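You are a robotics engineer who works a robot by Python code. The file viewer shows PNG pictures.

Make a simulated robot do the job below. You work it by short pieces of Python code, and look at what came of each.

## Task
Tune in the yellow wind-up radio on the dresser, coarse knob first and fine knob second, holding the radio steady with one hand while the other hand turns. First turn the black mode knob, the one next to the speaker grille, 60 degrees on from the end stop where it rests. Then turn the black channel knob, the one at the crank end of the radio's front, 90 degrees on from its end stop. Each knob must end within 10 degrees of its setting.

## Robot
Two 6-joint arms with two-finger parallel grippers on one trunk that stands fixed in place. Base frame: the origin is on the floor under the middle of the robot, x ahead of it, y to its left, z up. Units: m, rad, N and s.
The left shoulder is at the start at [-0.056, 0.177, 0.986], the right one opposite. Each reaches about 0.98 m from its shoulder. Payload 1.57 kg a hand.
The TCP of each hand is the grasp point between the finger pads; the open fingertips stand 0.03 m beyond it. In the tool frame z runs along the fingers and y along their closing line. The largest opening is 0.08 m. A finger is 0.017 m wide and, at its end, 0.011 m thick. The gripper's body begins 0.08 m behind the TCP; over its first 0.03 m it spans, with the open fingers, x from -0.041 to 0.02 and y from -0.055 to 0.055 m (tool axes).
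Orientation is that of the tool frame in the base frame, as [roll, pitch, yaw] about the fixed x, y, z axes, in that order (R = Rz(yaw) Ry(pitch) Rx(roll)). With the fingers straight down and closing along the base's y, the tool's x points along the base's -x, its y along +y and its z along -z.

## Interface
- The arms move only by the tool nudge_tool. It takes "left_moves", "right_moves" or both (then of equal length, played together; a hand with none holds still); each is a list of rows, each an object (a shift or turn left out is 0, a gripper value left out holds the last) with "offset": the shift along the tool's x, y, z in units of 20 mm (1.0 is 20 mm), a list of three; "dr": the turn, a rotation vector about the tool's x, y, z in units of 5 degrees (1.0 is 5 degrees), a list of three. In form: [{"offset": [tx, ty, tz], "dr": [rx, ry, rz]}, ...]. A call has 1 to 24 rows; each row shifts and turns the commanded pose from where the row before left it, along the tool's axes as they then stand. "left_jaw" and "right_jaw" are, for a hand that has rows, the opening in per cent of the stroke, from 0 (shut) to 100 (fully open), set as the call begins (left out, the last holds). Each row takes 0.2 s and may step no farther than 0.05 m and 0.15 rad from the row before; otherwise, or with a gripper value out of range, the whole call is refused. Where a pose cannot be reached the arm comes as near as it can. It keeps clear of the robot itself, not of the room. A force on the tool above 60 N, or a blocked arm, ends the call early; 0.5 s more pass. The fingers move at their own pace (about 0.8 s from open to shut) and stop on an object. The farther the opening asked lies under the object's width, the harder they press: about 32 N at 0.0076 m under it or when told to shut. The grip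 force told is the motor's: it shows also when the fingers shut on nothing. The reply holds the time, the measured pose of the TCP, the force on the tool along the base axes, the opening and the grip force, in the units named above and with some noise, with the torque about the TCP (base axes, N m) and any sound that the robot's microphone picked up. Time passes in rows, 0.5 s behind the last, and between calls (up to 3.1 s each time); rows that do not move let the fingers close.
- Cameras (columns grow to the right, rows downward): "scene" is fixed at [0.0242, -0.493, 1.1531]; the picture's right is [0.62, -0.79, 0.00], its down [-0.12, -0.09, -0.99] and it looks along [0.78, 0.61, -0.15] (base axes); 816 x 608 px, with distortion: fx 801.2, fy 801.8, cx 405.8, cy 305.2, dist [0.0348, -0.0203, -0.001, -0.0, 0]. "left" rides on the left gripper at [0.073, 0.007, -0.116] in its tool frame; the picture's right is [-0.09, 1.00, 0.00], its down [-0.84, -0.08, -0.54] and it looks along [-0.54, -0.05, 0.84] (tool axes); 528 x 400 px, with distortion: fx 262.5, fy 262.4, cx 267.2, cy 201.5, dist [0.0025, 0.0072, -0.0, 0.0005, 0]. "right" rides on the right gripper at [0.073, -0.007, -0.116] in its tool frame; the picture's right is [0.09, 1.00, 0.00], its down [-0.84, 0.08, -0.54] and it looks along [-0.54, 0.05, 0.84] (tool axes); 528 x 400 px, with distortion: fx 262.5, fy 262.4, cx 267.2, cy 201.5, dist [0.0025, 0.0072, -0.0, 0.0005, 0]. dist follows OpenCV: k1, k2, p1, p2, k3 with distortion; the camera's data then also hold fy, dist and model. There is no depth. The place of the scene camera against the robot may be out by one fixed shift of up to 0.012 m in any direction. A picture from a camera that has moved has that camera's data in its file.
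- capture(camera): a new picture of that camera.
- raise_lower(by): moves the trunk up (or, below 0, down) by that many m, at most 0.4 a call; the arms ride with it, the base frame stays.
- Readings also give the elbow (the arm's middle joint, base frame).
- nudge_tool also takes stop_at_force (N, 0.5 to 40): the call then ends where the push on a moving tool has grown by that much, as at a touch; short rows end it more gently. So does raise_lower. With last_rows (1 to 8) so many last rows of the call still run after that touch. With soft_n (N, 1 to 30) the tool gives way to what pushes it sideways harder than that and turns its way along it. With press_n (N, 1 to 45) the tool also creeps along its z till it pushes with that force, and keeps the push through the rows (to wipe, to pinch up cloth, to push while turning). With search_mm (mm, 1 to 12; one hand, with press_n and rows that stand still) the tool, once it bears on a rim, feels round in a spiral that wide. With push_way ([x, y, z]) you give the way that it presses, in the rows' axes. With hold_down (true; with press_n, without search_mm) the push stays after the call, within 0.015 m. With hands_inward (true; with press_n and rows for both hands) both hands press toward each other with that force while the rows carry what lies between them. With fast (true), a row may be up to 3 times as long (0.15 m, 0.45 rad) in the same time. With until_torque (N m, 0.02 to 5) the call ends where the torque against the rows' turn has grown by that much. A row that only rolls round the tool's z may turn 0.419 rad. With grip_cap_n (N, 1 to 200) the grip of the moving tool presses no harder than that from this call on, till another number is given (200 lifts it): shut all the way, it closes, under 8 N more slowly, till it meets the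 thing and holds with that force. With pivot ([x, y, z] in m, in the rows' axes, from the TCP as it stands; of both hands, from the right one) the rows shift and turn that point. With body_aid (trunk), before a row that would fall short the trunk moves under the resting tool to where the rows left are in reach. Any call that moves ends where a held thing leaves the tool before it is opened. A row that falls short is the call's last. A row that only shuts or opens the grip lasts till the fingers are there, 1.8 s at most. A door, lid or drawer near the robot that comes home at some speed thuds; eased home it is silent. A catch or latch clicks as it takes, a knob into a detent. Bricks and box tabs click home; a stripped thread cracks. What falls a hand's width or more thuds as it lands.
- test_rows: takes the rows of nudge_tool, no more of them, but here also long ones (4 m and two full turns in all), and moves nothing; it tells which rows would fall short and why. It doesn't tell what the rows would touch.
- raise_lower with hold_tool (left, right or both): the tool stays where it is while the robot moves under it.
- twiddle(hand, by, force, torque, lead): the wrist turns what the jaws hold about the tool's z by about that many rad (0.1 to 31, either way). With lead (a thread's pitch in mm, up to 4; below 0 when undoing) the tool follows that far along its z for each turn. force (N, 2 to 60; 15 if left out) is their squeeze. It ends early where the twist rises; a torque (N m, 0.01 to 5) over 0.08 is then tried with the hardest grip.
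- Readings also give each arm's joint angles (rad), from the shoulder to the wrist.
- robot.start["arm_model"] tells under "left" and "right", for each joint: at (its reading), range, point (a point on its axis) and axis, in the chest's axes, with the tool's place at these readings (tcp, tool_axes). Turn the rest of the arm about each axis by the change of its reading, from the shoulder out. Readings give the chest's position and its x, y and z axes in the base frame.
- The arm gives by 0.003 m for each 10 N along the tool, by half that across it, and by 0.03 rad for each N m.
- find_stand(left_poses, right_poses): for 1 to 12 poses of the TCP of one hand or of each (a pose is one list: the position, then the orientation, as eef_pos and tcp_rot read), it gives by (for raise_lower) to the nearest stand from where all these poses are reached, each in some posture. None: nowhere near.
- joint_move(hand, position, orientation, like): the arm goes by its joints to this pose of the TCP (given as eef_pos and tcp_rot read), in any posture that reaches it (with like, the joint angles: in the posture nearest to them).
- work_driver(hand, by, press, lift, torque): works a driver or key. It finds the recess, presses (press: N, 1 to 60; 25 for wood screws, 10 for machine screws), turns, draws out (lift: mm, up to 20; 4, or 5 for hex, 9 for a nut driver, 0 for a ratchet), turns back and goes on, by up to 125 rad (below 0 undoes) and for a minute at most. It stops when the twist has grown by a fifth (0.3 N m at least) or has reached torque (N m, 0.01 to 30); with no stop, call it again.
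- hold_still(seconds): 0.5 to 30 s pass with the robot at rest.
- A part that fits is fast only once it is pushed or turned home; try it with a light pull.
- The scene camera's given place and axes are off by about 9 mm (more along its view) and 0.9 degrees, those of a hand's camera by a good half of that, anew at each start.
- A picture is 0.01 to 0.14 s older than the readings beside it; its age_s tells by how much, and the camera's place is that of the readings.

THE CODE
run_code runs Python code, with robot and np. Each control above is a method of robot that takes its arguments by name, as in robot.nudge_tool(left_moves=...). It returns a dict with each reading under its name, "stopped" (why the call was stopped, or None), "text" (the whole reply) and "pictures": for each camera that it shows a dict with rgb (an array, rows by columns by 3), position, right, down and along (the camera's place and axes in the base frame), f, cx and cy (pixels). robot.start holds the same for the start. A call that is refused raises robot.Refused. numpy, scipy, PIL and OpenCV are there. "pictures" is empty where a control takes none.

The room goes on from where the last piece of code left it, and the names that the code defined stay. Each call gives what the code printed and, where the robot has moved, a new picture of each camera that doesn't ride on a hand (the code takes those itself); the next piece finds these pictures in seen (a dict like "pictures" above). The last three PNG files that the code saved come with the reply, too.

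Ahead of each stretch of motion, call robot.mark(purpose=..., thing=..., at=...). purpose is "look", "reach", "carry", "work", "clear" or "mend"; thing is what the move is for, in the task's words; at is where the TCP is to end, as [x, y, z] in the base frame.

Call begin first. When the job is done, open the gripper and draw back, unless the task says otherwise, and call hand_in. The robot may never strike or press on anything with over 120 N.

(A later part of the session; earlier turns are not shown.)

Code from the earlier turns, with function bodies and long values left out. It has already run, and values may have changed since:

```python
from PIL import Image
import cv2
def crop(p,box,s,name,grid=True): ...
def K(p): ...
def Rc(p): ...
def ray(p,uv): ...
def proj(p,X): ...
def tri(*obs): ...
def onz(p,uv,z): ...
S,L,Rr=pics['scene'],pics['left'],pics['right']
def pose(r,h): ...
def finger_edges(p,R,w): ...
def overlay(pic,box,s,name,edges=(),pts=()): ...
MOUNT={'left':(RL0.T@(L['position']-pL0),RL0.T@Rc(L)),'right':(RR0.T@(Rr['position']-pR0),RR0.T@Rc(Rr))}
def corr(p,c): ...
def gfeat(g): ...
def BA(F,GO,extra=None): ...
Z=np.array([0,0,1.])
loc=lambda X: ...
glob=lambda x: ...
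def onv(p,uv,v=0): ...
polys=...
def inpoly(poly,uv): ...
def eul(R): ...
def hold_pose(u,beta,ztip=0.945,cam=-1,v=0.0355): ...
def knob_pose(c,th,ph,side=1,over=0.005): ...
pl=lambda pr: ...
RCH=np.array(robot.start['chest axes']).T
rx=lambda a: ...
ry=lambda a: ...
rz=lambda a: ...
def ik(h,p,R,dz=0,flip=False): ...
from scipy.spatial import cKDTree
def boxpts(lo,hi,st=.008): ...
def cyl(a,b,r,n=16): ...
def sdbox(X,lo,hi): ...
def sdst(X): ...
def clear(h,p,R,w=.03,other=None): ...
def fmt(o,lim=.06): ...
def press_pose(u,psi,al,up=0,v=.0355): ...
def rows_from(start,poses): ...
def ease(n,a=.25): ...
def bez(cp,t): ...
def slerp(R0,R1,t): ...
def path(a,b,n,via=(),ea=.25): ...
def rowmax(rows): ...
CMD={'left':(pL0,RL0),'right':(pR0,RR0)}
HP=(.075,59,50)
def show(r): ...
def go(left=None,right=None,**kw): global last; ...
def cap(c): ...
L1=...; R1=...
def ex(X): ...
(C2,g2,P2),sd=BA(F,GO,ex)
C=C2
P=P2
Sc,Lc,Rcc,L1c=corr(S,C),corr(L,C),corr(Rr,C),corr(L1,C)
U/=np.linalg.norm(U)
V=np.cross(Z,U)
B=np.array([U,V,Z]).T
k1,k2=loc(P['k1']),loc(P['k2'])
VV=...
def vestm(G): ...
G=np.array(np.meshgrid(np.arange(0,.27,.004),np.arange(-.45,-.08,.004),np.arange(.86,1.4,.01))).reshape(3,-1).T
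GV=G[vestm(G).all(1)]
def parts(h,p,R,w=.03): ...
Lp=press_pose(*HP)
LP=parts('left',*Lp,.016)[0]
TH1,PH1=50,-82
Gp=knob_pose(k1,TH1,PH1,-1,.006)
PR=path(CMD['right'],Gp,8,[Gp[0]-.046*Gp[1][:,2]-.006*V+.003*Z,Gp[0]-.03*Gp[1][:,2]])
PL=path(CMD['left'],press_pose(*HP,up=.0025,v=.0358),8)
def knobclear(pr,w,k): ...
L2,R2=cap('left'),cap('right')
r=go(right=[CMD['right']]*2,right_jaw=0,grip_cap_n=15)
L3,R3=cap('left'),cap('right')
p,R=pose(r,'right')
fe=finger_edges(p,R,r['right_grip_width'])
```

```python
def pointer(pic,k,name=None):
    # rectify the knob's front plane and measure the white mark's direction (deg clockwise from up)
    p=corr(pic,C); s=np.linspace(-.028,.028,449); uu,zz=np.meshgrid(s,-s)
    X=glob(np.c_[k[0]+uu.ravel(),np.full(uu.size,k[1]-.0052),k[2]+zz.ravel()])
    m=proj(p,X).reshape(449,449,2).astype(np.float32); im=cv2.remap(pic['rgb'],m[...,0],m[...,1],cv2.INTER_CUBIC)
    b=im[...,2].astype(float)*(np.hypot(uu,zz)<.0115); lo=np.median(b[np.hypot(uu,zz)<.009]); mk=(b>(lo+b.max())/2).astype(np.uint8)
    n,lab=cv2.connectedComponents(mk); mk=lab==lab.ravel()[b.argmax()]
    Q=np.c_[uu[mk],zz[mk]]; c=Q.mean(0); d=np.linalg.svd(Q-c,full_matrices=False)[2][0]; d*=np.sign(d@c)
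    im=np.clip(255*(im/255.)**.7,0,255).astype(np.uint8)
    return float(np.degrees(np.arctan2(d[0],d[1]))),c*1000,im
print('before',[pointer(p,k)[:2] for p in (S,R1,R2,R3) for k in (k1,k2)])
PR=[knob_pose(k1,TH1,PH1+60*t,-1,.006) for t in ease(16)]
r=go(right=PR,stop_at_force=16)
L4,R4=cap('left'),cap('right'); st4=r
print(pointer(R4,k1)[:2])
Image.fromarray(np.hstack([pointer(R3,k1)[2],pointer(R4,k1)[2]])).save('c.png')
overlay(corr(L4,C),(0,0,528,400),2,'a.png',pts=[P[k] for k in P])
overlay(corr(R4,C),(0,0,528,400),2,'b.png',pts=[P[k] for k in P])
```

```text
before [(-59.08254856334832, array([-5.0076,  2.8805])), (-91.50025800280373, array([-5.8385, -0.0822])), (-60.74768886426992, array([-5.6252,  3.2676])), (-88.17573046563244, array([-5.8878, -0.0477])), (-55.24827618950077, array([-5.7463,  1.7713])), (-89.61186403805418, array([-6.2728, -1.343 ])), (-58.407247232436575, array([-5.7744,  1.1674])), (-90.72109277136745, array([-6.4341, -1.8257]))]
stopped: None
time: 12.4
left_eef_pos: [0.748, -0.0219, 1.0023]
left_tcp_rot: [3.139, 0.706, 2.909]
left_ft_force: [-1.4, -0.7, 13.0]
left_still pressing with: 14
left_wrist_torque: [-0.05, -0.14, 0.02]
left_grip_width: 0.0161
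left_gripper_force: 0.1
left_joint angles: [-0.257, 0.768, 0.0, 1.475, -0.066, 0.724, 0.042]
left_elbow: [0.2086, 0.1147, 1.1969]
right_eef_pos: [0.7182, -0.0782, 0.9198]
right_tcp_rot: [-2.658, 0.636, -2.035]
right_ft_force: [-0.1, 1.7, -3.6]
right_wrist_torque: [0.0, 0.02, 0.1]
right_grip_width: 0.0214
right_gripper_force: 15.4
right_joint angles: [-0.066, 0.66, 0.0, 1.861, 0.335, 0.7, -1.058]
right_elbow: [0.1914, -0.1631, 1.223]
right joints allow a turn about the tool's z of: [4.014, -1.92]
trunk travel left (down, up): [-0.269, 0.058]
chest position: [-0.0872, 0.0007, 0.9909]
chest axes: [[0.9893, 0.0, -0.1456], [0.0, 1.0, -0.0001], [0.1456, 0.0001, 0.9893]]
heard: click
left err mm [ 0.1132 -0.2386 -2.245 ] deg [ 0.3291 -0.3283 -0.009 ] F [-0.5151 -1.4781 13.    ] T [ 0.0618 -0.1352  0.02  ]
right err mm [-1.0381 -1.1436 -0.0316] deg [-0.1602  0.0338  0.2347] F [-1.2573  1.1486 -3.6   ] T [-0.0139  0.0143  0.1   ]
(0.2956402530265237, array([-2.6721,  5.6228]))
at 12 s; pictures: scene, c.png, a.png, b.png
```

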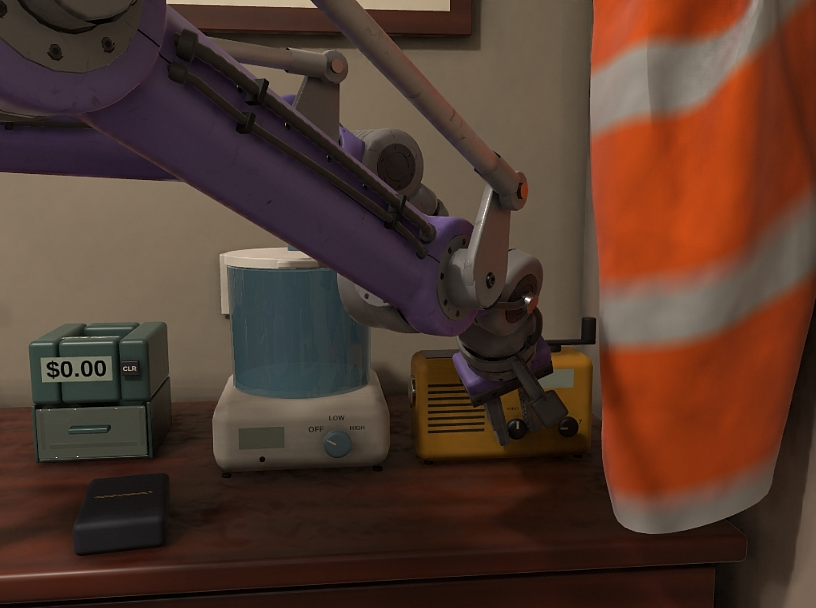

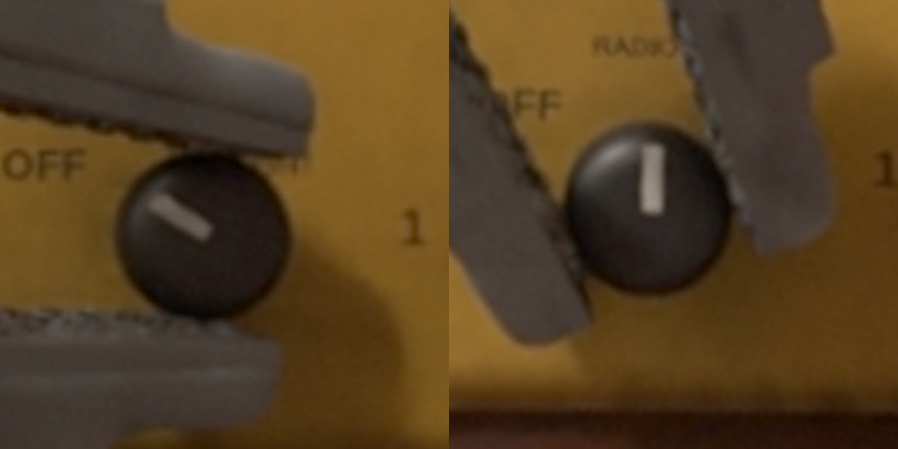

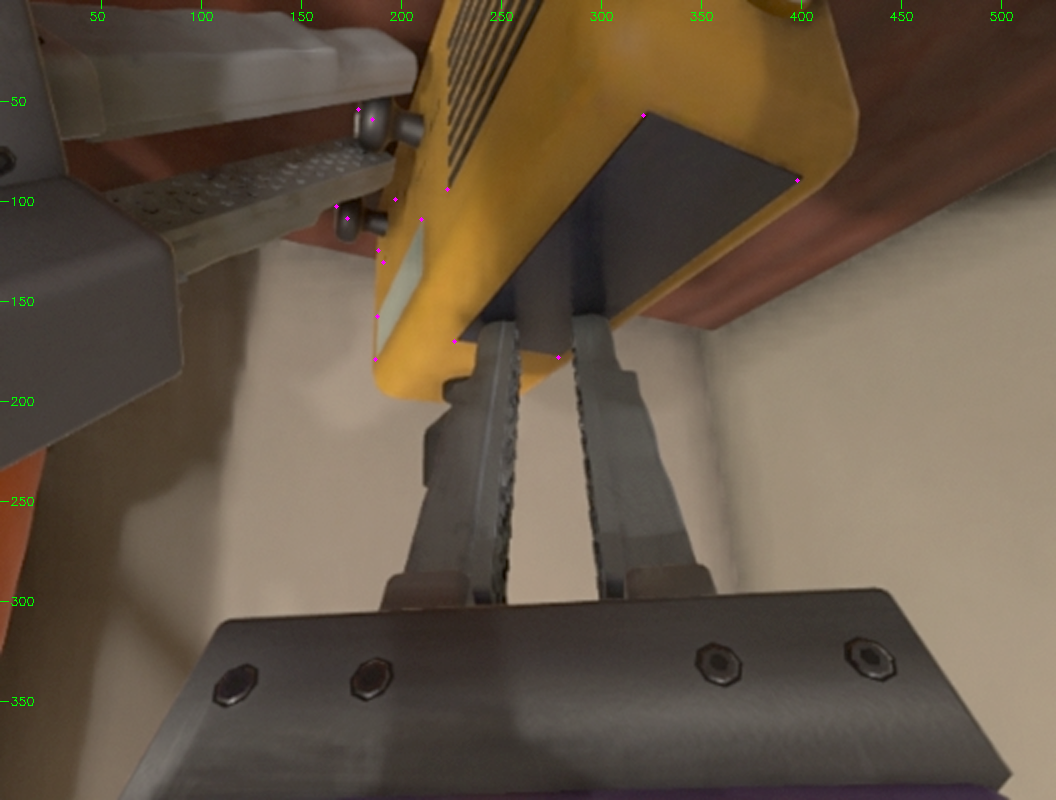

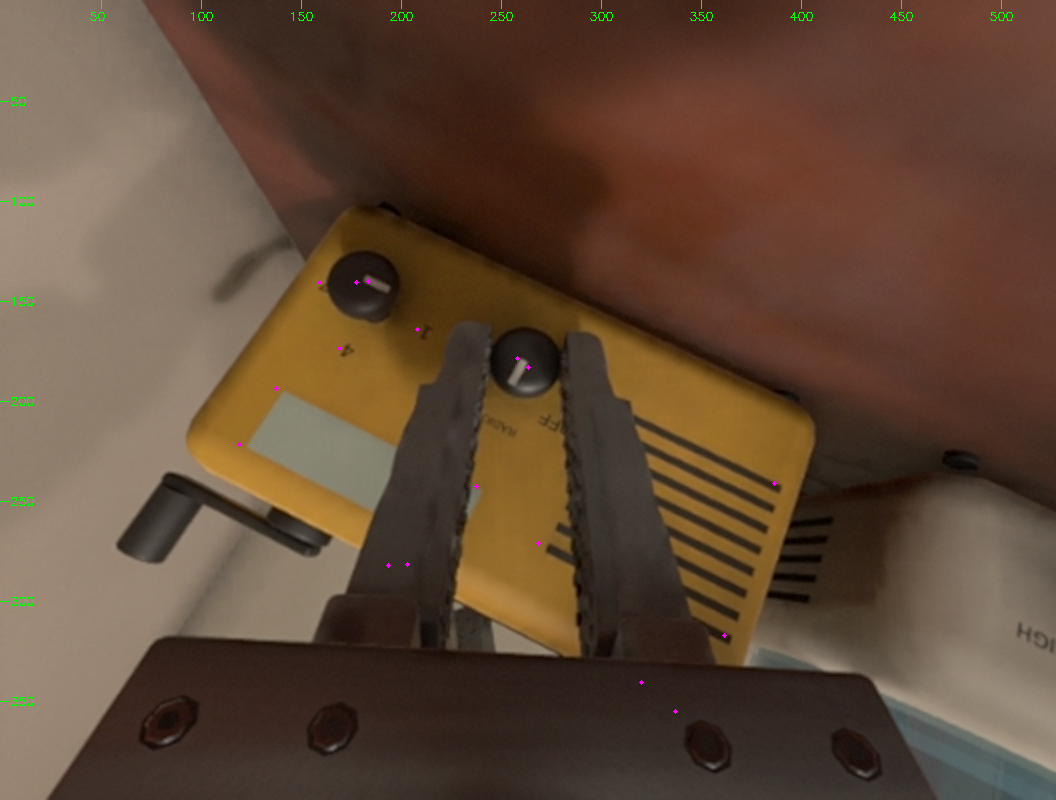

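```python
TH2,PH2=64,-83
ts=np.clip(ease(14),0,1); sm=lambda t:np.clip(t,0,1)**2*(3-2*np.clip(t,0,1))
cp=[k1,k1+[-.006,-.045,.012],k2+[-.03,-.045,.004],k2]
PR=[CMD['right']]*2+[knob_pose(bez(cp,t),TH1+(TH2-TH1)*sm(t/.9),PH1+60+(PH2-PH1-60)*sm(t),-1,.006) for t in ts]
ok=True
for a in PR[1:]:
    c=clear('right',*a,.036,LP); kc=[knobclear(a,.036,k)*1000 for k in (k1,k2)]; print(np.round(kc,1),fmt(c,.04))
    ok&=min(kc)>4.5 and min(v[0] for v in c[0].values())>.004
rows=rows_from(CMD['right'],PR); print(rowmax(rows)); t=robot.test_rows(right_moves=rows)['text']; print(t)
if ok and rowmax(rows)[1]<.15 and t.startswith('every'):
    robot.mark(purpose='reach',thing='black channel knob',at=[float(x) for x in PR[-1][0]])
    r=go(right=PR,right_jaw=45)
    L5,R5=cap('left'),cap('right'); st5=r
    print(pointer(R5,k1)[:2],pointer(R5,k2)[:2])
    overlay(corr(L5,C),(100,0,300,170),6,'a.png',pts=[P[k] for k in P])
    overlay(corr(R5,C),(170,110,350,330),5,'b.png',pts=[P[k] for k in P])
```

```text
[ 7.1 13.9] vest:24(cam) table:20(fing) radio:5(fing) D=0.545 q=[-0.07  0.66  1.86  0.33  0.7  -1.05]
[ 7.2 14.9] vest:22(cam) table:21(fing) radio:8(fing) D=0.543 q=[-0.06  0.65  1.86  0.33  0.7  -1.06]
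[ 6.9 17.8] vest:21(cam) table:22(fing) radio:14(fing) D=0.538 q=[-0.06  0.63  1.87  0.33  0.69 -1.06]
[ 8.  22.3] vest:22(cam) table:23(fing) radio:21(fing) D=0.529 q=[-0.07  0.61  1.89  0.28  0.67 -1.05]
[12.  27.4] vest:24(cam) table:23(fing) radio:29(fing) D=0.516 q=[-0.08  0.58  1.93  0.17  0.62 -1.  ]
[15.5 31.3] vest:29(cam) table:21(fing) radio:34(fing) D=0.504 q=[-0.1   0.56  1.97 -0.01  0.56 -0.91]
[17.9 33.5] vest:36(cam) table:19(fing) radio:38(fing) D=0.492 q=[-0.13  0.56  2.02 -0.25  0.51 -0.76]
[19.3 33.4] table:17(fing) radio:39(fing) D=0.484 q=[-0.16  0.58  2.08 -0.56  0.47 -0.56]
[20.6 30.3] table:16(fing) radio:38(fing) D=0.480 q=[-0.19  0.62  2.14 -0.88  0.47 -0.34]
[21.9 25.2] table:14(fing) radio:34(fing) D=0.482 q=[-0.21  0.68  2.19 -1.16  0.49 -0.15]
[21.2 18.5] table:13(fing) radio:29(fing) D=0.489 q=[-0.23  0.74  2.22 -1.38  0.52 -0.  ]
[18.3 11. ] table:12(fing) radio:21(fing) D=0.500 q=[-0.23  0.81  2.23 -1.53  0.54  0.09]
[14.9  7.4] table:11(fing) radio:13(fing) D=0.510 q=[-0.23  0.85  2.22 -1.61  0.54  0.14]
[12.4  7.2] table:11(fing) radio:8(fing) D=0.517 q=[-0.23  0.87  2.21 -1.63  0.54  0.15]
[10.7  7.1] table:10(fing) radio:5(fing) D=0.520 q=[-0.23  0.88  2.2  -1.63  0.54  0.15]
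(np.float64(0.011307304661910258), np.float64(0.14756071623183092))
every row is in reach
stopped: None
time: 17.0
left_eef_pos: [0.748, -0.0219, 1.0023]
left_tcp_rot: [3.141, 0.708, 2.909]
left_ft_force: [-1.0, 0.7, 13.7]
left_still pressing with: 14
left_wrist_torque: [-0.04, -0.18, -0.01]
left_grip_width: 0.0161
left_gripper_force: 0.0
left_joint angles: [-0.257, 0.768, 0.0, 1.475, -0.066, 0.724, 0.042]
left_elbow: [0.2086, 0.1147, 1.1969]
right_eef_pos: [0.7539, -0.1015, 0.9053]
right_tcp_rot: [-1.683, 0.052, -1.891]
right_ft_force: [0.3, -0.1, -1.4]
right_wrist_torque: [0.0, -0.05, 0.01]
right_grip_width: 0.0363
right_gripper_force: 0.1
right_joint angles: [-0.23, 0.88, 0.0, 2.203, -1.623, 0.543, 0.141]
right_elbow: [0.2297, -0.1141, 1.1652]
right joints allow a turn about the tool's z of: [2.793, -3.142]
trunk travel left (down, up): [-0.269, 0.058]
chest position: [-0.0874, 0.0007, 0.9909]
chest axes: [[0.9894, 0.0, -0.1454], [0.0, 1.0, -0.0001], [0.1454, 0.0001, 0.9894]]
left err mm [ 0.1132 -0.2386 -2.245 ] deg [ 0.313  -0.4716 -0.083 ] F [-1.2049 -0.1958 13.7   ] T [ 0.0969 -0.1569 -0.01  ]
right err mm [ 0.1444  1.9341 -0.1235] deg [-0.1319  0.0817  0.0507] F [ 0.2847  0.1376 -1.4   ] T [ 0.0349 -0.0358  0.01  ]
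(0.5336133073466386, array([-1.8291,  4.1754])) (-89.0441392992675, array([-7.2778, -1.4433]))
at 17 s; pictures: scene, a.png, b.png
```

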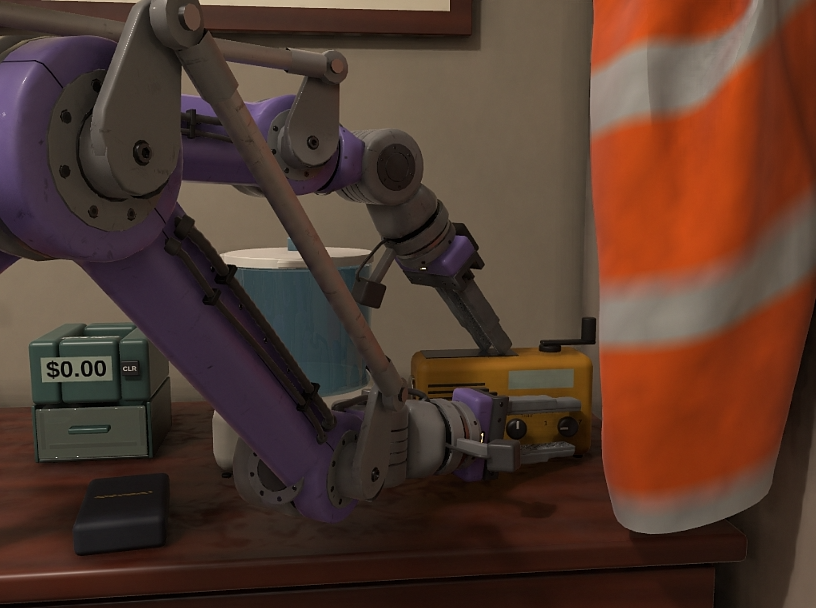

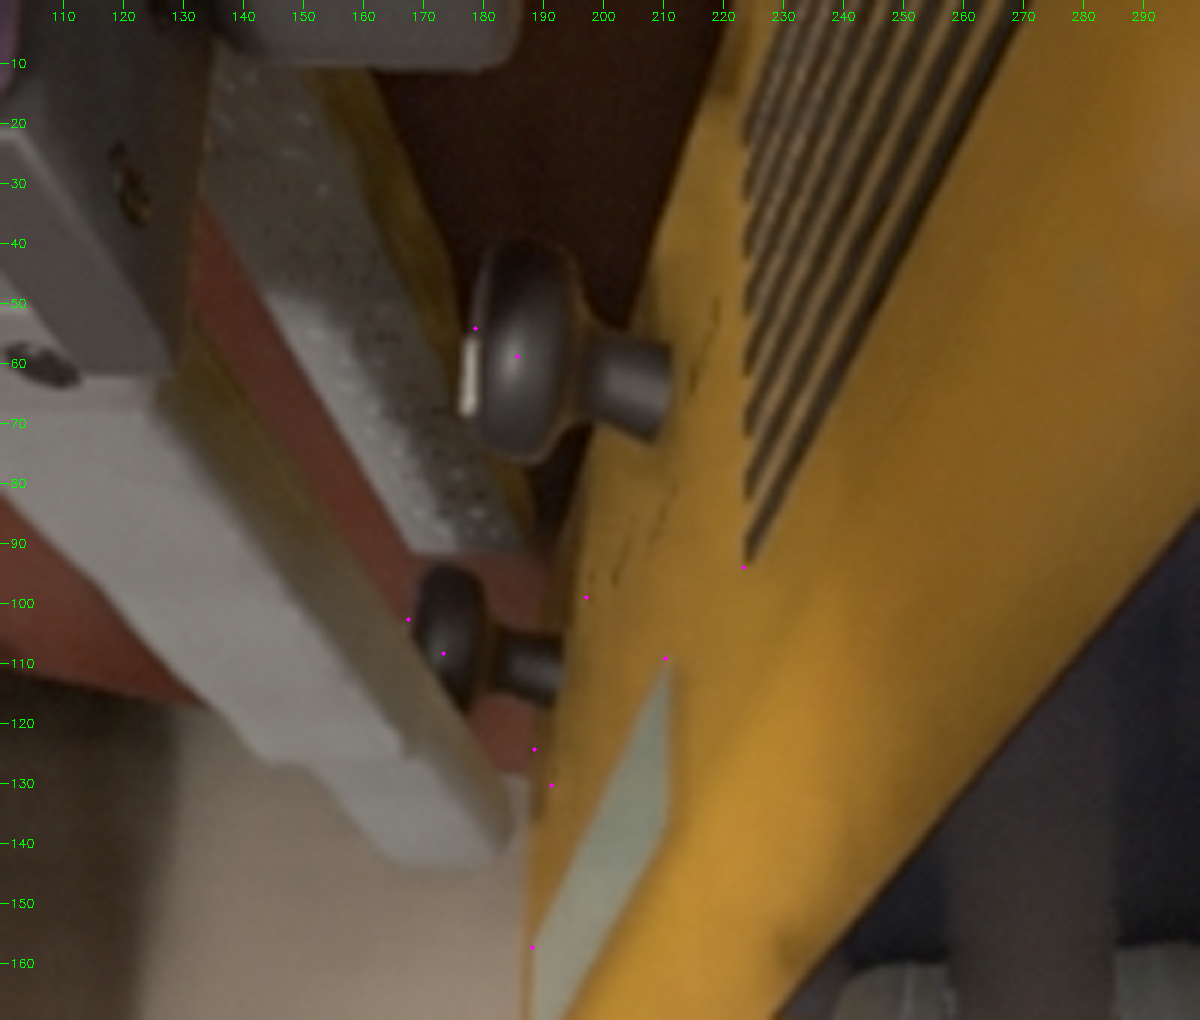

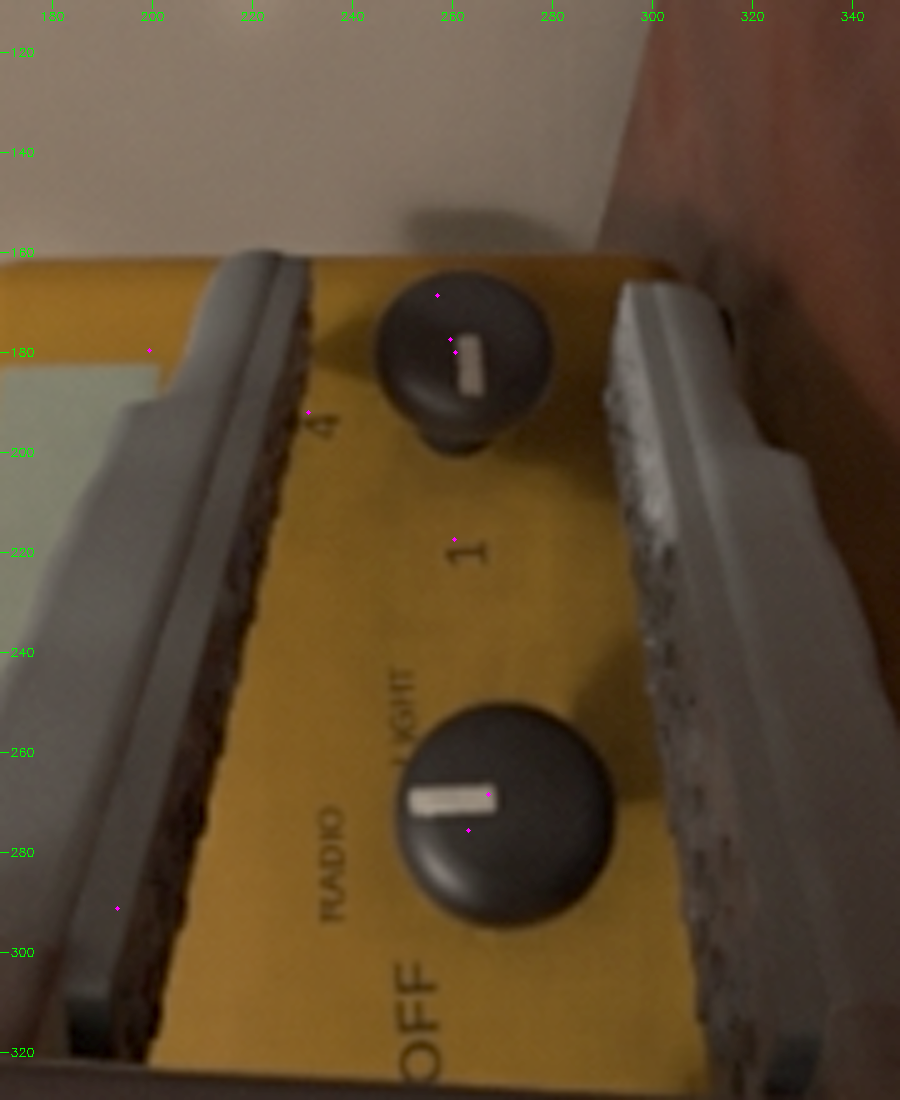

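```python
PR=[knob_pose(k2,TH2,PH2+53*t,-1,.006) for t in ease(13)]
t=robot.test_rows(right_moves=rows_from(CMD['right'],PR))['text']; print(t, fmt(clear('right',*PR[-1],.03,LP)))
if t.startswith('every'):
    robot.mark(purpose='work',thing='black channel knob',at=[float(x) for x in PR[-1][0]])
    r=go(right=[CMD['right']]*2,right_jaw=0,grip_cap_n=15)
    if .018<r['right_grip_width']<.0235 and np.linalg.norm(r['right_ft_force'])<7:
        r=go(right=PR,stop_at_force=14)
    L6,R6=cap('left'),cap('right'); st6=r
    print(pointer(R6,k1)[:2],pointer(R6,k2)[:2])
    Image.fromarray(np.hstack([pointer(R6,k1)[2],pointer(R6,k2)[2]])).save('c.png')
    crop(L6,(0,0,528,400),2,'a.png');crop(R6,(0,0,528,400),2,'b.png')
```

```text
every row is in reach vest:10(cam) table:19(fing) radio:5(fing) other:24(wrist) D=0.595 q=[-0.1   0.79  1.68 -0.11  0.75 -0.78]
stopped: None
time: 18.8
left_eef_pos: [0.748, -0.0219, 1.0023]
left_tcp_rot: [3.141, 0.708, 2.909]
left_ft_force: [0.4, 0.3, 14.3]
left_mean force: [-0.36, 0.41, 14.24]
left_still pressing with: 14
left_wrist_torque: [-0.06, -0.19, 0.03]
left_grip_width: 0.0161
left_gripper_force: 0.1
left_joint angles: [-0.257, 0.768, 0.0, 1.475, -0.066, 0.724, 0.042]
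left_elbow: [0.2086, 0.1147, 1.1969]
right_eef_pos: [0.7533, -0.1016, 0.9047]
right_tcp_rot: [-1.678, 0.053, -1.889]
right_ft_force: [4.1, 0.9, 5.4]
right_mean force: [1.63, 0.39, 1.32]
right_wrist_torque: [0.0, 0.05, 0.01]
right_grip_width: 0.0212
right_gripper_force: 15.8
right_joint angles: [-0.23, 0.883, 0.0, 2.204, -1.634, 0.541, 0.15]
right_elbow: [0.2331, -0.115, 1.1647]
right joints allow a turn about the tool's z of: [2.793, -3.142]
trunk travel left (down, up): [-0.269, 0.058]
chest position: [-0.0874, 0.0007, 0.991]
chest axes: [[0.9894, 0.0, -0.1453], [0.0, 1.0, -0.0001], [0.1453, 0.0001, 0.9894]]
left err mm [ 0.1132 -0.2386 -2.245 ] deg [ 0.313  -0.4716 -0.083 ] F [ 0.0774  0.494  14.3   ] T [ 0.0895 -0.178   0.03  ]
right err mm [-0.2158  1.444  -0.7235] deg [ 0.0446 -0.1507  0.1501] F [2.3106 3.5045 5.4   ] T [-0.0349  0.0358  0.01  ]
stopped: None
time: 21.8
left_eef_pos: [0.748, -0.0219, 1.0023]
left_tcp_rot: [3.139, 0.705, 2.911]
left_ft_force: [-0.5, -1.4, 14.6]
left_still pressing with: 14
left_wrist_torque: [-0.07, -0.15, -0.03]
left_grip_width: 0.0161
left_gripper_force: 0.0
left_joint angles: [-0.257, 0.768, 0.0, 1.475, -0.066, 0.724, 0.042]
left_elbow: [0.2086, 0.1147, 1.1969]
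right_eef_pos: [0.7603, -0.1102, 0.9203]
right_tcp_rot: [-2.57, 0.39, -2.1]
right_ft_force: [1.4, 3.0, -0.2]
right_wrist_torque: [0.02, 0.02, 0.03]
right_grip_width: 0.0212
right_gripper_force: 16.0
right_joint angles: [-0.101, 0.796, 0.0, 1.688, -0.101, 0.749, -0.782]
right_elbow: [0.2205, -0.15, 1.1875]
right joints allow a turn about the tool's z of: [3.665, -2.094]
trunk travel left (down, up): [-0.269, 0.058]
chest position: [-0.0873, 0.0008, 0.9909]
chest axes: [[0.9894, 0.0, -0.1454], [0.0, 1.0, -0.0003], [0.1454, 0.0003, 0.9894]]
left err mm [ 0.1132 -0.2386 -2.245 ] deg [ 0.3    -0.2789  0.1055] F [ 0.6181 -1.352  14.6   ] T [ 0.0544 -0.1563 -0.03  ]
right err mm [ 0.1739  0.1629 -1.1757] deg [ 0.0406 -0.0231  0.1823] F [-1.089   3.1264 -0.2   ] T [0.0004 0.0283 0.03  ]
(0.01921579686664525, array([-2.241 ,  3.9665])) (-34.65813809842328, array([-5.0516,  2.0439]))
at 22 s; pictures: scene, c.png, a.png, b.png
```

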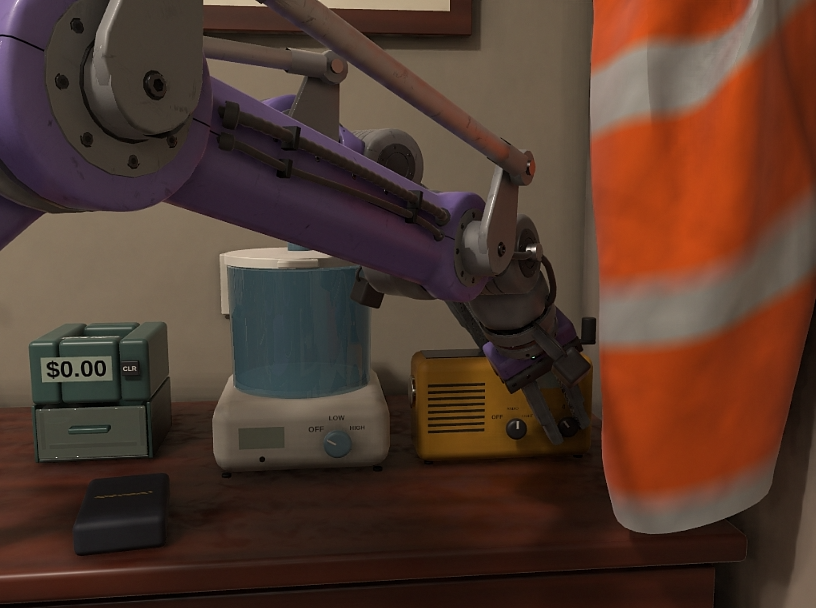

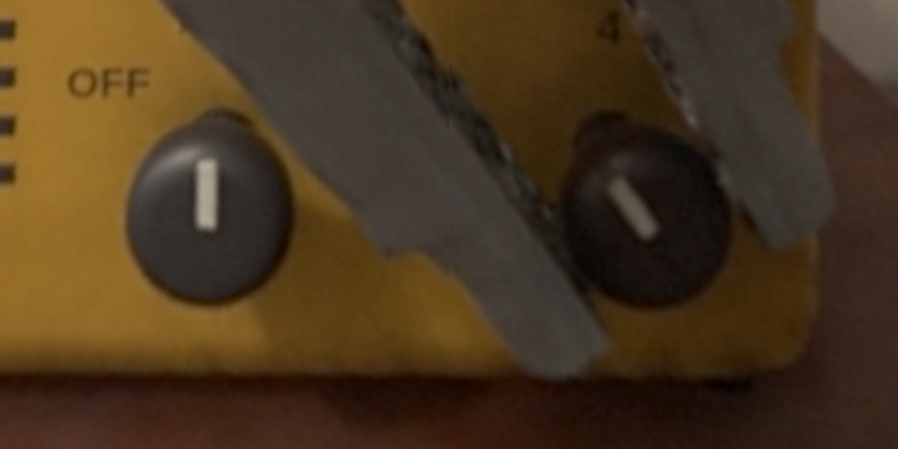

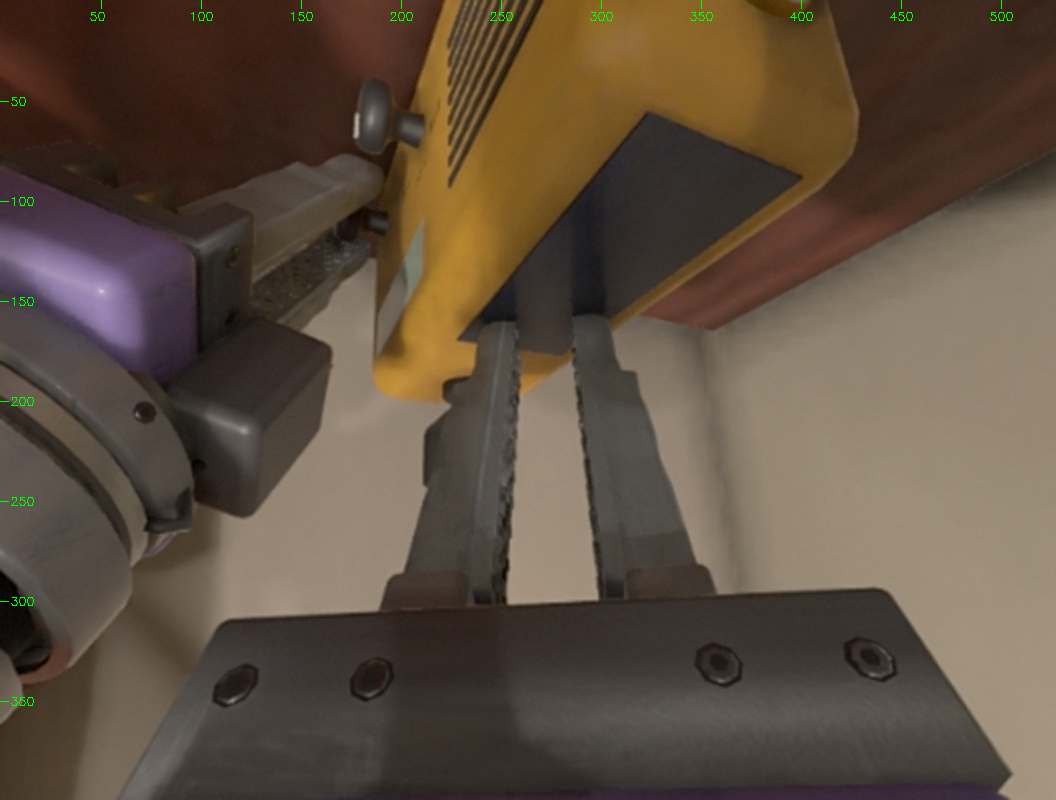

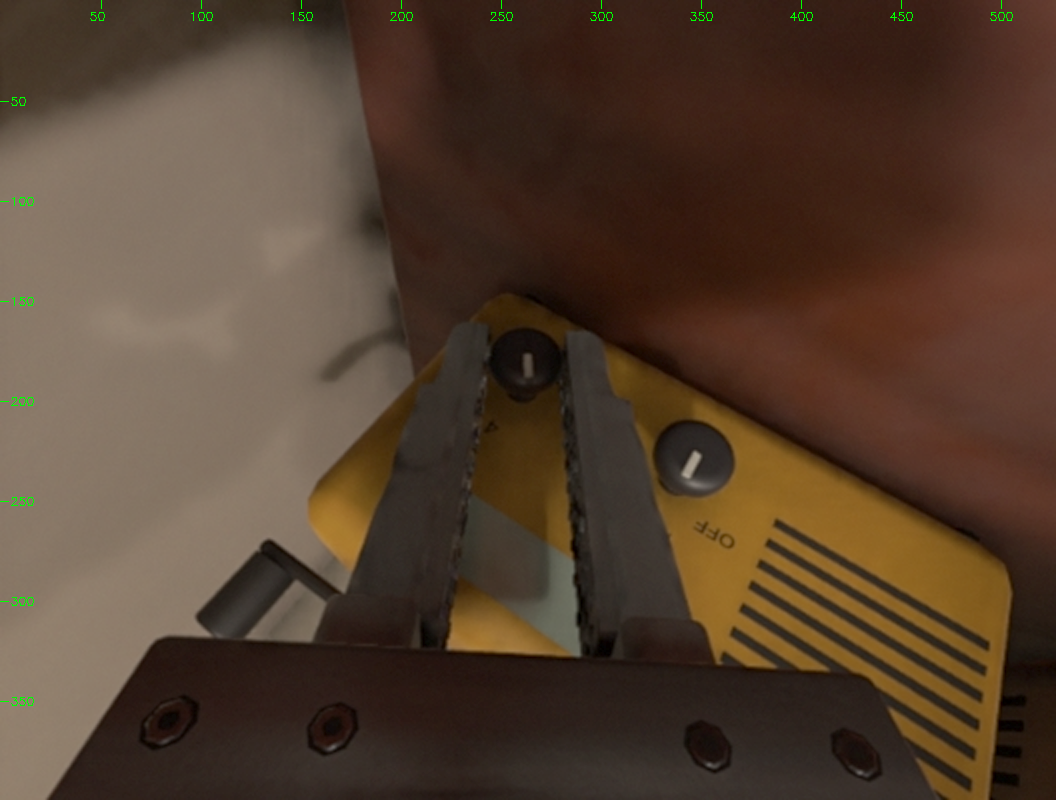

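```python
PH3=-69
PR=[CMD['right']]*3+[knob_pose(k2,TH2,-30+(PH3+30)*t,-1,.006) for t in ease(8)]
robot.mark(purpose='reach',thing='black channel knob (fresh grip for the rest of the turn)',at=[float(x) for x in PR[-1][0]])
r=go(right=PR,right_jaw=42)
R7=cap('right'); st7=r
print([pointer(cap('right'),k2)[0] for i in range(4)],pointer(R7,k1)[0])
Image.fromarray(np.hstack([pointer(R7,k1)[2],pointer(R7,k2)[2]])).save('c.png')
```

```text
stopped: None
time: 24.6
left_eef_pos: [0.748, -0.0219, 1.0023]
left_tcp_rot: [3.14, 0.707, 2.91]
left_ft_force: [0.2, 0.9, 14.3]
left_still pressing with: 14
left_wrist_torque: [-0.08, -0.15, -0.04]
left_grip_width: 0.0161
left_gripper_force: 0.0
left_joint angles: [-0.257, 0.768, 0.0, 1.475, -0.066, 0.724, 0.042]
left_elbow: [0.2086, 0.1147, 1.1969]
right_eef_pos: [0.7546, -0.1035, 0.9099]
right_tcp_rot: [-1.903, 0.157, -1.911]
right_ft_force: [-0.3, 1.3, 0.3]
right_wrist_torque: [0.01, -0.03, 0.01]
right_grip_width: 0.0334
right_gripper_force: 0.1
right_joint angles: [-0.213, 0.794, 0.0, 2.091, -1.189, 0.52, -0.127]
right_elbow: [0.2161, -0.1246, 1.1876]
right joints allow a turn about the tool's z of: [3.142, -2.793]
trunk travel left (down, up): [-0.269, 0.058]
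chest position: [-0.0874, 0.0007, 0.9909]
chest axes: [[0.9894, 0.0, -0.1453], [0.0, 1.0, -0.0001], [0.1453, 0.0001, 0.9894]]
left err mm [ 0.1132 -0.2386 -2.245 ] deg [ 0.3212 -0.3998  0.0113] F [-0.4844  0.7845 14.3   ] T [ 0.0473 -0.1633 -0.04  ]
right err mm [ 0.769  0.989 -0.625] deg [-0.0386 -0.0191  0.2476] F [-1.1217  0.7224  0.3   ] T [ 0.0281 -0.0145  0.01  ]
[-36.98564575595306, -37.19438465018201, -37.13129184869136, -37.090545884836864] -0.3119587551120822
at 25 s; pictures: scene, c.png
```

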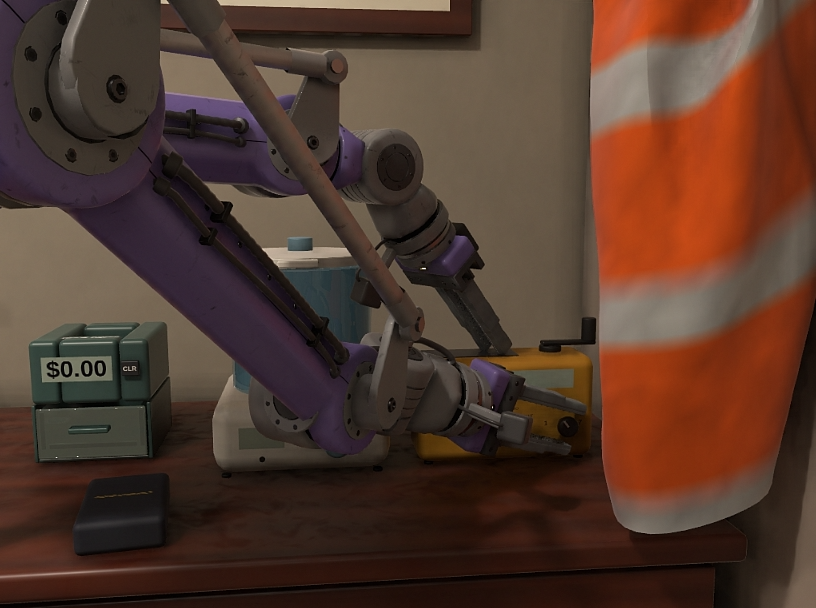

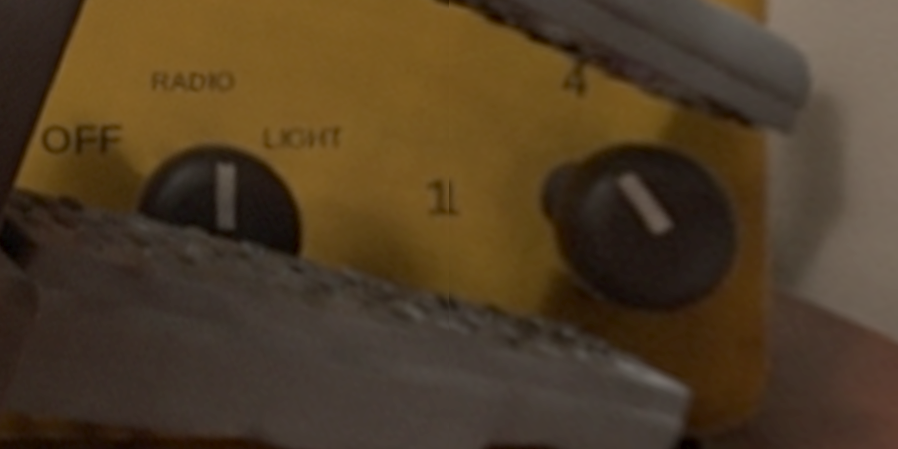

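```python
PR=[knob_pose(k2,TH2,PH3+37*t,-1,.006) for t in ease(10)]
robot.mark(purpose='work',thing='black channel knob',at=[float(x) for x in PR[-1][0]])
r=go(right=[CMD['right']]*2,right_jaw=0,grip_cap_n=15)
if .018<r['right_grip_width']<.0235 and np.linalg.norm(r['right_ft_force'])<10:
    r=go(right=PR,stop_at_force=14)
R8=cap('right'); st8=r
print([pointer(cap('right'),k2)[0] for i in range(4)],pointer(R8,k1)[0])
Image.fromarray(np.hstack([pointer(R8,k1)[2],pointer(R8,k2)[2]])).save('c.png')
```

```text
stopped: None
time: 26.1
left_eef_pos: [0.748, -0.0219, 1.0023]
left_tcp_rot: [3.14, 0.707, 2.91]
left_ft_force: [-0.5, 0.8, 13.3]
left_mean force: [-0.09, 0.12, 14.05]
left_still pressing with: 14
left_wrist_torque: [-0.08, -0.16, -0.01]
left_grip_width: 0.0161
left_gripper_force: 0.1
left_joint angles: [-0.257, 0.768, 0.0, 1.475, -0.066, 0.724, 0.042]
left_elbow: [0.2086, 0.1147, 1.1969]
right_eef_pos: [0.7541, -0.1033, 0.91]
right_tcp_rot: [-1.901, 0.155, -1.911]
right_ft_force: [-1.5, 0.8, 0.5]
right_mean force: [-0.5, 0.05, 0.17]
right_wrist_torque: [-0.01, 0.02, -0.01]
right_grip_width: 0.0214
right_gripper_force: 15.4
right_joint angles: [-0.215, 0.794, 0.0, 2.091, -1.192, 0.522, -0.127]
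right_elbow: [0.2162, -0.1223, 1.1907]
right joints allow a turn about the tool's z of: [3.142, -2.793]
trunk travel left (down, up): [-0.269, 0.058]
chest position: [-0.0874, 0.0007, 0.9909]
chest axes: [[0.9894, 0.0, -0.1454], [0.0, 1.0, -0.0001], [0.1454, 0.0001, 0.9894]]
left err mm [ 0.1132 -0.2386 -2.245 ] deg [ 0.3212 -0.3998  0.0113] F [-0.9163  0.2246 13.3   ] T [ 0.0543 -0.1705 -0.01  ]
right err mm [ 0.2712  0.7837 -0.525 ] deg [-0.0957 -0.1697  0.2298] F [-1.6329 -0.4728  0.5   ] T [-0.0211  0.0074 -0.01  ]
stopped: None
time: 28.4
left_eef_pos: [0.748, -0.0219, 1.0023]
left_tcp_rot: [3.139, 0.707, 2.91]
left_ft_force: [-0.6, 0.5, 14.0]
left_still pressing with: 14
left_wrist_torque: [-0.06, -0.18, -0.01]
left_grip_width: 0.0161
left_gripper_force: 0.1
left_joint angles: [-0.257, 0.768, 0.0, 1.475, -0.065, 0.724, 0.042]
left_elbow: [0.2086, 0.1147, 1.1969]
right_eef_pos: [0.7597, -0.1092, 0.9208]
right_tcp_rot: [-2.538, 0.379, -2.088]
right_ft_force: [-4.0, -0.2, -3.6]
right_wrist_torque: [-0.05, 0.14, 0.11]
right_grip_width: 0.0213
right_gripper_force: 15.0
right_joint angles: [-0.108, 0.787, 0.0, 1.707, -0.147, 0.735, -0.757]
right_elbow: [0.2186, -0.1494, 1.1908]
right joints allow a turn about the tool's z of: [3.665, -2.269]
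trunk travel left (down, up): [-0.269, 0.058]
chest position: [-0.0873, 0.0006, 0.9909]
chest axes: [[0.9894, 0.0, -0.1455], [0.0, 1.0, 0.0], [0.1455, 0.0, 0.9894]]
heard: click
left err mm [ 0.1132 -0.2386 -2.245 ] deg [ 0.3587 -0.3773  0.0483] F [-0.7787 -0.0601 14.    ] T [ 0.0825 -0.1708 -0.01  ]
right err mm [-0.3081  0.4611 -0.2879] deg [-0.158   0.1748  0.1799] F [-2.7271 -2.9331 -3.6   ] T [-0.1335  0.0655  0.11  ]
[-0.11413342582140437, -0.10445225793887726, 0.07003290486889827, -0.07635958403185596] 0.0683358760903502
at 28 s; pictures: scene, c.png
```

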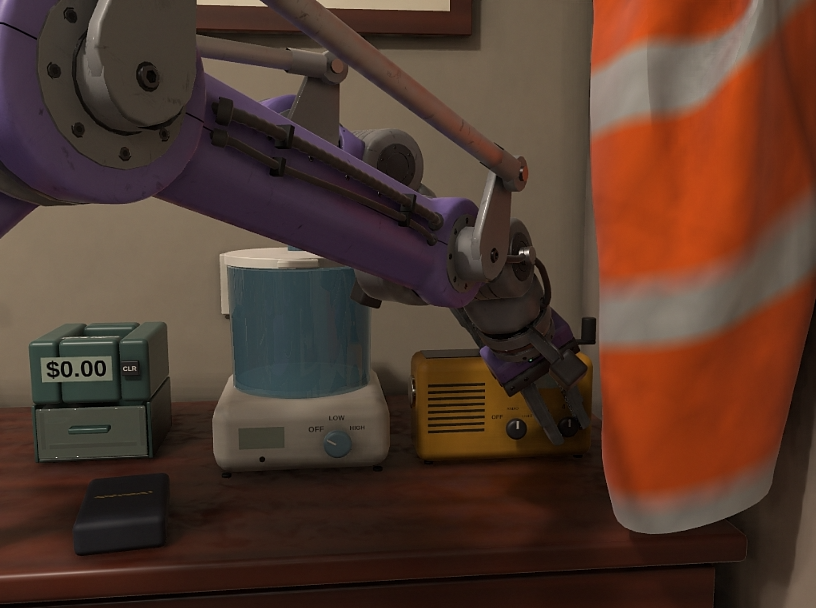

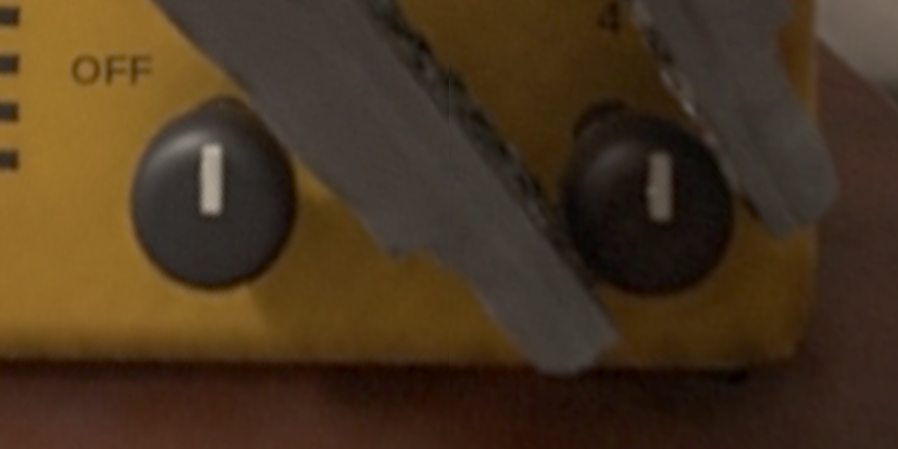

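```python
p,R=CMD['right']; d=lambda *x:B@np.array(x)
PR=[CMD['right']]*3+path(CMD['right'],(p+d(-.11,-.125,.035),R),9,[p+d(-.025,-.055,.01)])
ok=True
for a in PR[2:]:
    c=clear('right',*a,.048,LP); kc=[knobclear(a,.048,k)*1000 for k in (k1,k2)]; print(np.round(kc,1),fmt(c,.05))
    ok&=min(kc)>5 and min(v[0] for v in c[0].values())>.004 and c[0]['vest'][0]>.008
RPend=parts('right',*PR[-1],.08)[0]
pl_,Rl=CMD['left']; PL=path(CMD['left'],(pl_+d(-.025,-.04,.085),Rl),6,[pl_+d(-.005,-.008,.05)],ea=.15)
for a in PL:
    c=clear('left',*a,.08,RPend); print('L',fmt(c)); ok&=c[0]['steam'][0]>.015
if ok:
    robot.mark(purpose='clear',thing='black channel knob',at=[float(x) for x in PR[-1][0]])
    r=go(right=PR,right_jaw=60)
    if r['stopped'] is None:
        robot.mark(purpose='clear',thing='yellow radio',at=[float(x) for x in PL[-1][0]])
        r=go(PL,[CMD['right']]*len(PL),left_jaw=100,right_jaw=100)
    R9,S9,L9=cap('right'),cap('scene'),cap('left')
    print([pointer(p,k)[0] for p in (R9,S9) for k in (k1,k2)])
    crop(S9,(400,305,610,475),5,'a.png');crop(R9,(0,0,528,400),2,'b.png')
    Image.fromarray(np.clip(3*np.abs(S9['rgb'].astype(int)-S['rgb']),0,255).astype(np.uint8)).save('c.png')
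```

```text
[ 0.8 13.1] vest:12(cam) table:14(fing) radio:5(fing) other:20(wrist) D=0.590 q=[-0.11  0.78  1.71 -0.15  0.73 -0.76]
[ 3.9 11.7] vest:11(cam) table:15(fing) radio:10(fing) other:23(wrist) D=0.586 q=[-0.11  0.76  1.72 -0.15  0.73 -0.76]
[ 9.9 10. ] vest:11(cam) table:17(fing) radio:22(fing) other:33(wrist) D=0.573 q=[-0.1   0.71  1.75 -0.14  0.73 -0.76]
[20.2 22. ] vest:14(cam) table:21(fing) radio:38(fing) other:39(lever) D=0.555 q=[-0.1   0.65  1.8  -0.14  0.73 -0.77]
[34.7 40.2] vest:16(cam) table:25(fing) other:45(lever) D=0.535 q=[-0.1   0.58  1.84 -0.14  0.73 -0.77]
[53.2 61.6] vest:25(cam) table:30(fing) D=0.514 q=[-0.1   0.51  1.87 -0.14  0.73 -0.77]
[75.5 84.8] vest:35(cam) table:36(fing) other:49(wrist) D=0.491 q=[-0.1   0.44  1.91 -0.14  0.73 -0.77]
[ 96.3 110.9] table:42(fing) other:48(wrist) D=0.466 q=[-0.11  0.36  1.93 -0.15  0.73 -0.76]
[113.8 132.1] table:47(fing) other:49(wrist) D=0.447 q=[-0.11  0.3   1.95 -0.16  0.73 -0.74]
[121.4 141.1] table:49(fing) D=0.439 q=[-0.12  0.27  1.96 -0.16  0.73 -0.74]
L steam:29(cam) radio:15(fing) other:56(lever) D=0.624 q=[-0.26  0.76  1.43 -0.07  0.73  0.05]
L steam:28(cam) radio:33(fing) D=0.625 q=[-0.27  0.74  1.39 -0.07  0.73  0.06]
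L steam:31(cam) radio:49(fing) D=0.625 q=[-0.27  0.71  1.36 -0.08  0.73  0.07]
L steam:40(cam) D=0.623 q=[-0.28  0.67  1.34 -0.09  0.73  0.08]
L steam:51(fing) D=0.620 q=[-0.29  0.63  1.33 -0.1   0.73  0.1 ]
L steam:54(fing) D=0.617 q=[-0.3   0.6   1.32 -0.11  0.73  0.11]
at 28 s; pictures: none, as the robot has not moved
```

```python
PR=[CMD['right']]*3+path(CMD['right'],(p+d(-.11,-.125,.035),R),9,[p+d(-.02,-.055,.018)])
ok=True
for a in PR[2:]:
    c=clear('right',*a,.033,LP); kc=[knobclear(a,.033,k)*1000 for k in (k1,k2)]; print(np.round(kc,1),fmt(c,.05))
    ok&=min(kc)>3.5 and min(v[0] for v in c[0].values())>.004 and c[0]['vest'][0]>.007
if ok:
    robot.mark(purpose='clear',thing='black channel knob',at=[float(x) for x in PR[-1][0]])
    r=go(right=PR,right_jaw=41)
    if r['stopped'] is None:
        robot.mark(purpose='clear',thing='yellow radio',at=[float(x) for x in PL[-1][0]])
        r=go(PL,[CMD['right']]*len(PL),left_jaw=100,right_jaw=100)
    R9,S9,L9=cap('right'),cap('scene'),cap('left')
    print([pointer(q,k)[0] for q in (R9,S9) for k in (k1,k2)])
    crop(S9,(400,305,610,475),5,'a.png');crop(R9,(0,0,528,400),2,'b.png')
    Image.fromarray(np.clip(3*np.abs(S9['rgb'].astype(int)-S['rgb']),0,255).astype(np.uint8)).save('c.png')
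```

```text
[5.6 5.6] vest:12(cam) table:18(fing) radio:5(fing) other:20(wrist) D=0.590 q=[-0.11  0.78  1.71 -0.15  0.73 -0.76]
[8.5 5. ] vest:11(cam) table:20(fing) radio:10(fing) other:23(wrist) D=0.586 q=[-0.11  0.76  1.72 -0.15  0.73 -0.76]
[13.3  6.3] vest:10(cam) table:23(fing) radio:22(fing) other:33(wrist) D=0.574 q=[-0.1   0.72  1.75 -0.14  0.73 -0.77]
[20.8 21.7] vest:12(cam) table:28(fing) radio:38(fing) other:38(lever) D=0.557 q=[-0.1   0.65  1.78 -0.13  0.73 -0.77]
[34.6 41.1] vest:14(cam) table:33(fing) other:43(lever) D=0.538 q=[-0.09  0.58  1.82 -0.13  0.73 -0.78]
[52.9 62.5] vest:22(cam) table:38(fing) D=0.516 q=[-0.09  0.51  1.86 -0.13  0.73 -0.78]
[74.  86.1] vest:33(cam) table:43(fing) other:49(wrist) D=0.493 q=[-0.1   0.44  1.89 -0.14  0.73 -0.77]
[ 96.2 112.5] vest:49(cam) table:48(fing) other:48(wrist) D=0.468 q=[-0.11  0.36  1.93 -0.15  0.73 -0.76]
[113.9 134. ] other:49(wrist) D=0.448 q=[-0.11  0.3   1.95 -0.16  0.73 -0.75]
[121.4 143.2]  D=0.439 q=[-0.12  0.27  1.96 -0.16  0.73 -0.74]
stopped: None
time: 32.2
left_eef_pos: [0.748, -0.0219, 1.0023]
left_tcp_rot: [3.139, 0.707, 2.909]
left_ft_force: [-0.5, 0.1, 14.6]
left_still pressing with: 14
left_wrist_torque: [-0.04, -0.16, 0.02]
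left_grip_width: 0.0161
left_gripper_force: 0.0
left_joint angles: [-0.257, 0.768, 0.0, 1.475, -0.066, 0.724, 0.042]
left_elbow: [0.2086, 0.1147, 1.1969]
right_eef_pos: [0.5941, -0.1218, 0.9554]
right_tcp_rot: [-2.536, 0.379, -2.087]
right_ft_force: [0.2, -0.2, 0.5]
right_wrist_torque: [0.01, -0.04, -0.01]
right_grip_width: 0.0335
right_gripper_force: 0.0
right_joint angles: [-0.119, 0.279, 0.0, 1.96, -0.159, 0.735, -0.742]
right_elbow: [0.0851, -0.1646, 1.2983]
right joints allow a turn about the tool's z of: [3.665, -2.269]
trunk travel left (down, up): [-0.269, 0.058]
chest position: [-0.0875, 0.0007, 0.9909]
chest axes: [[0.9894, 0.0, -0.1453], [0.0, 1.0, -0.0001], [0.1453, 0.0001, 0.9894]]
left err mm [ 0.1132 -0.2386 -2.245 ] deg [ 0.3585 -0.3775 -0.009 ] F [-0.4281 -0.2771 14.6   ] T [ 0.0829 -0.1426  0.02  ]
right err mm [-0.1973  0.936  -0.6879] deg [-0.1314  0.0717  0.1947] F [ 0.2828 -0.0038  0.5   ] T [ 0.0351 -0.0217 -0.01  ]
stopped: None
time: 34.3
left_eef_pos: [0.7034, -0.0326, 1.0817]
left_tcp_rot: [-3.14, 0.7, 2.912]
left_ft_force: [-0.6, 0.4, 0.5]
left_wrist_torque: [0.01, 0.0, -0.02]
left_grip_width: 0.0797
left_gripper_force: 0.0
left_joint angles: [-0.297, 0.6, 0.0, 1.354, -0.108, 0.735, 0.101]
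left_elbow: [0.1683, 0.1207, 1.2354]
right_eef_pos: [0.5943, -0.122, 0.9559]
right_tcp_rot: [-2.536, 0.379, -2.087]
right_ft_force: [-0.8, -0.4, -0.9]
right_wrist_torque: [-0.02, 0.0, 0.02]
right_grip_width: 0.0796
right_gripper_force: 0.0
right_joint angles: [-0.12, 0.276, 0.0, 1.957, -0.162, 0.735, -0.738]
right_elbow: [0.0842, -0.1672, 1.2999]
left joints allow a turn about the tool's z of: [2.967, -2.793]
right joints allow a turn about the tool's z of: [3.665, -2.269]
trunk travel left (down, up): [-0.269, 0.058]
chest position: [-0.0852, -0.0009, 0.9907]
chest axes: [[0.9892, 0.0, -0.1466], [0.0, 1.0, 0.0], [0.1466, 0.0, 0.9892]]
left err mm [ 0.6132  0.9877 -7.845 ] deg [-0.0047 -0.1277  0.0082] F [-0.709  -0.1318  0.5   ] T [ 0.0072  0.007  -0.02  ]
right err mm [ 0.0855  0.9322 -0.1879] deg [-0.1314  0.0717  0.1947] F [-0.2943 -0.8446 -0.9   ] T [-0.0143 -0.0139  0.02  ]
[-2.017324918481329, -152.4198577301592, -0.7586716474086451, 0.33859761588236853]
at 34 s; pictures: scene, a.png, b.png, c.png
```

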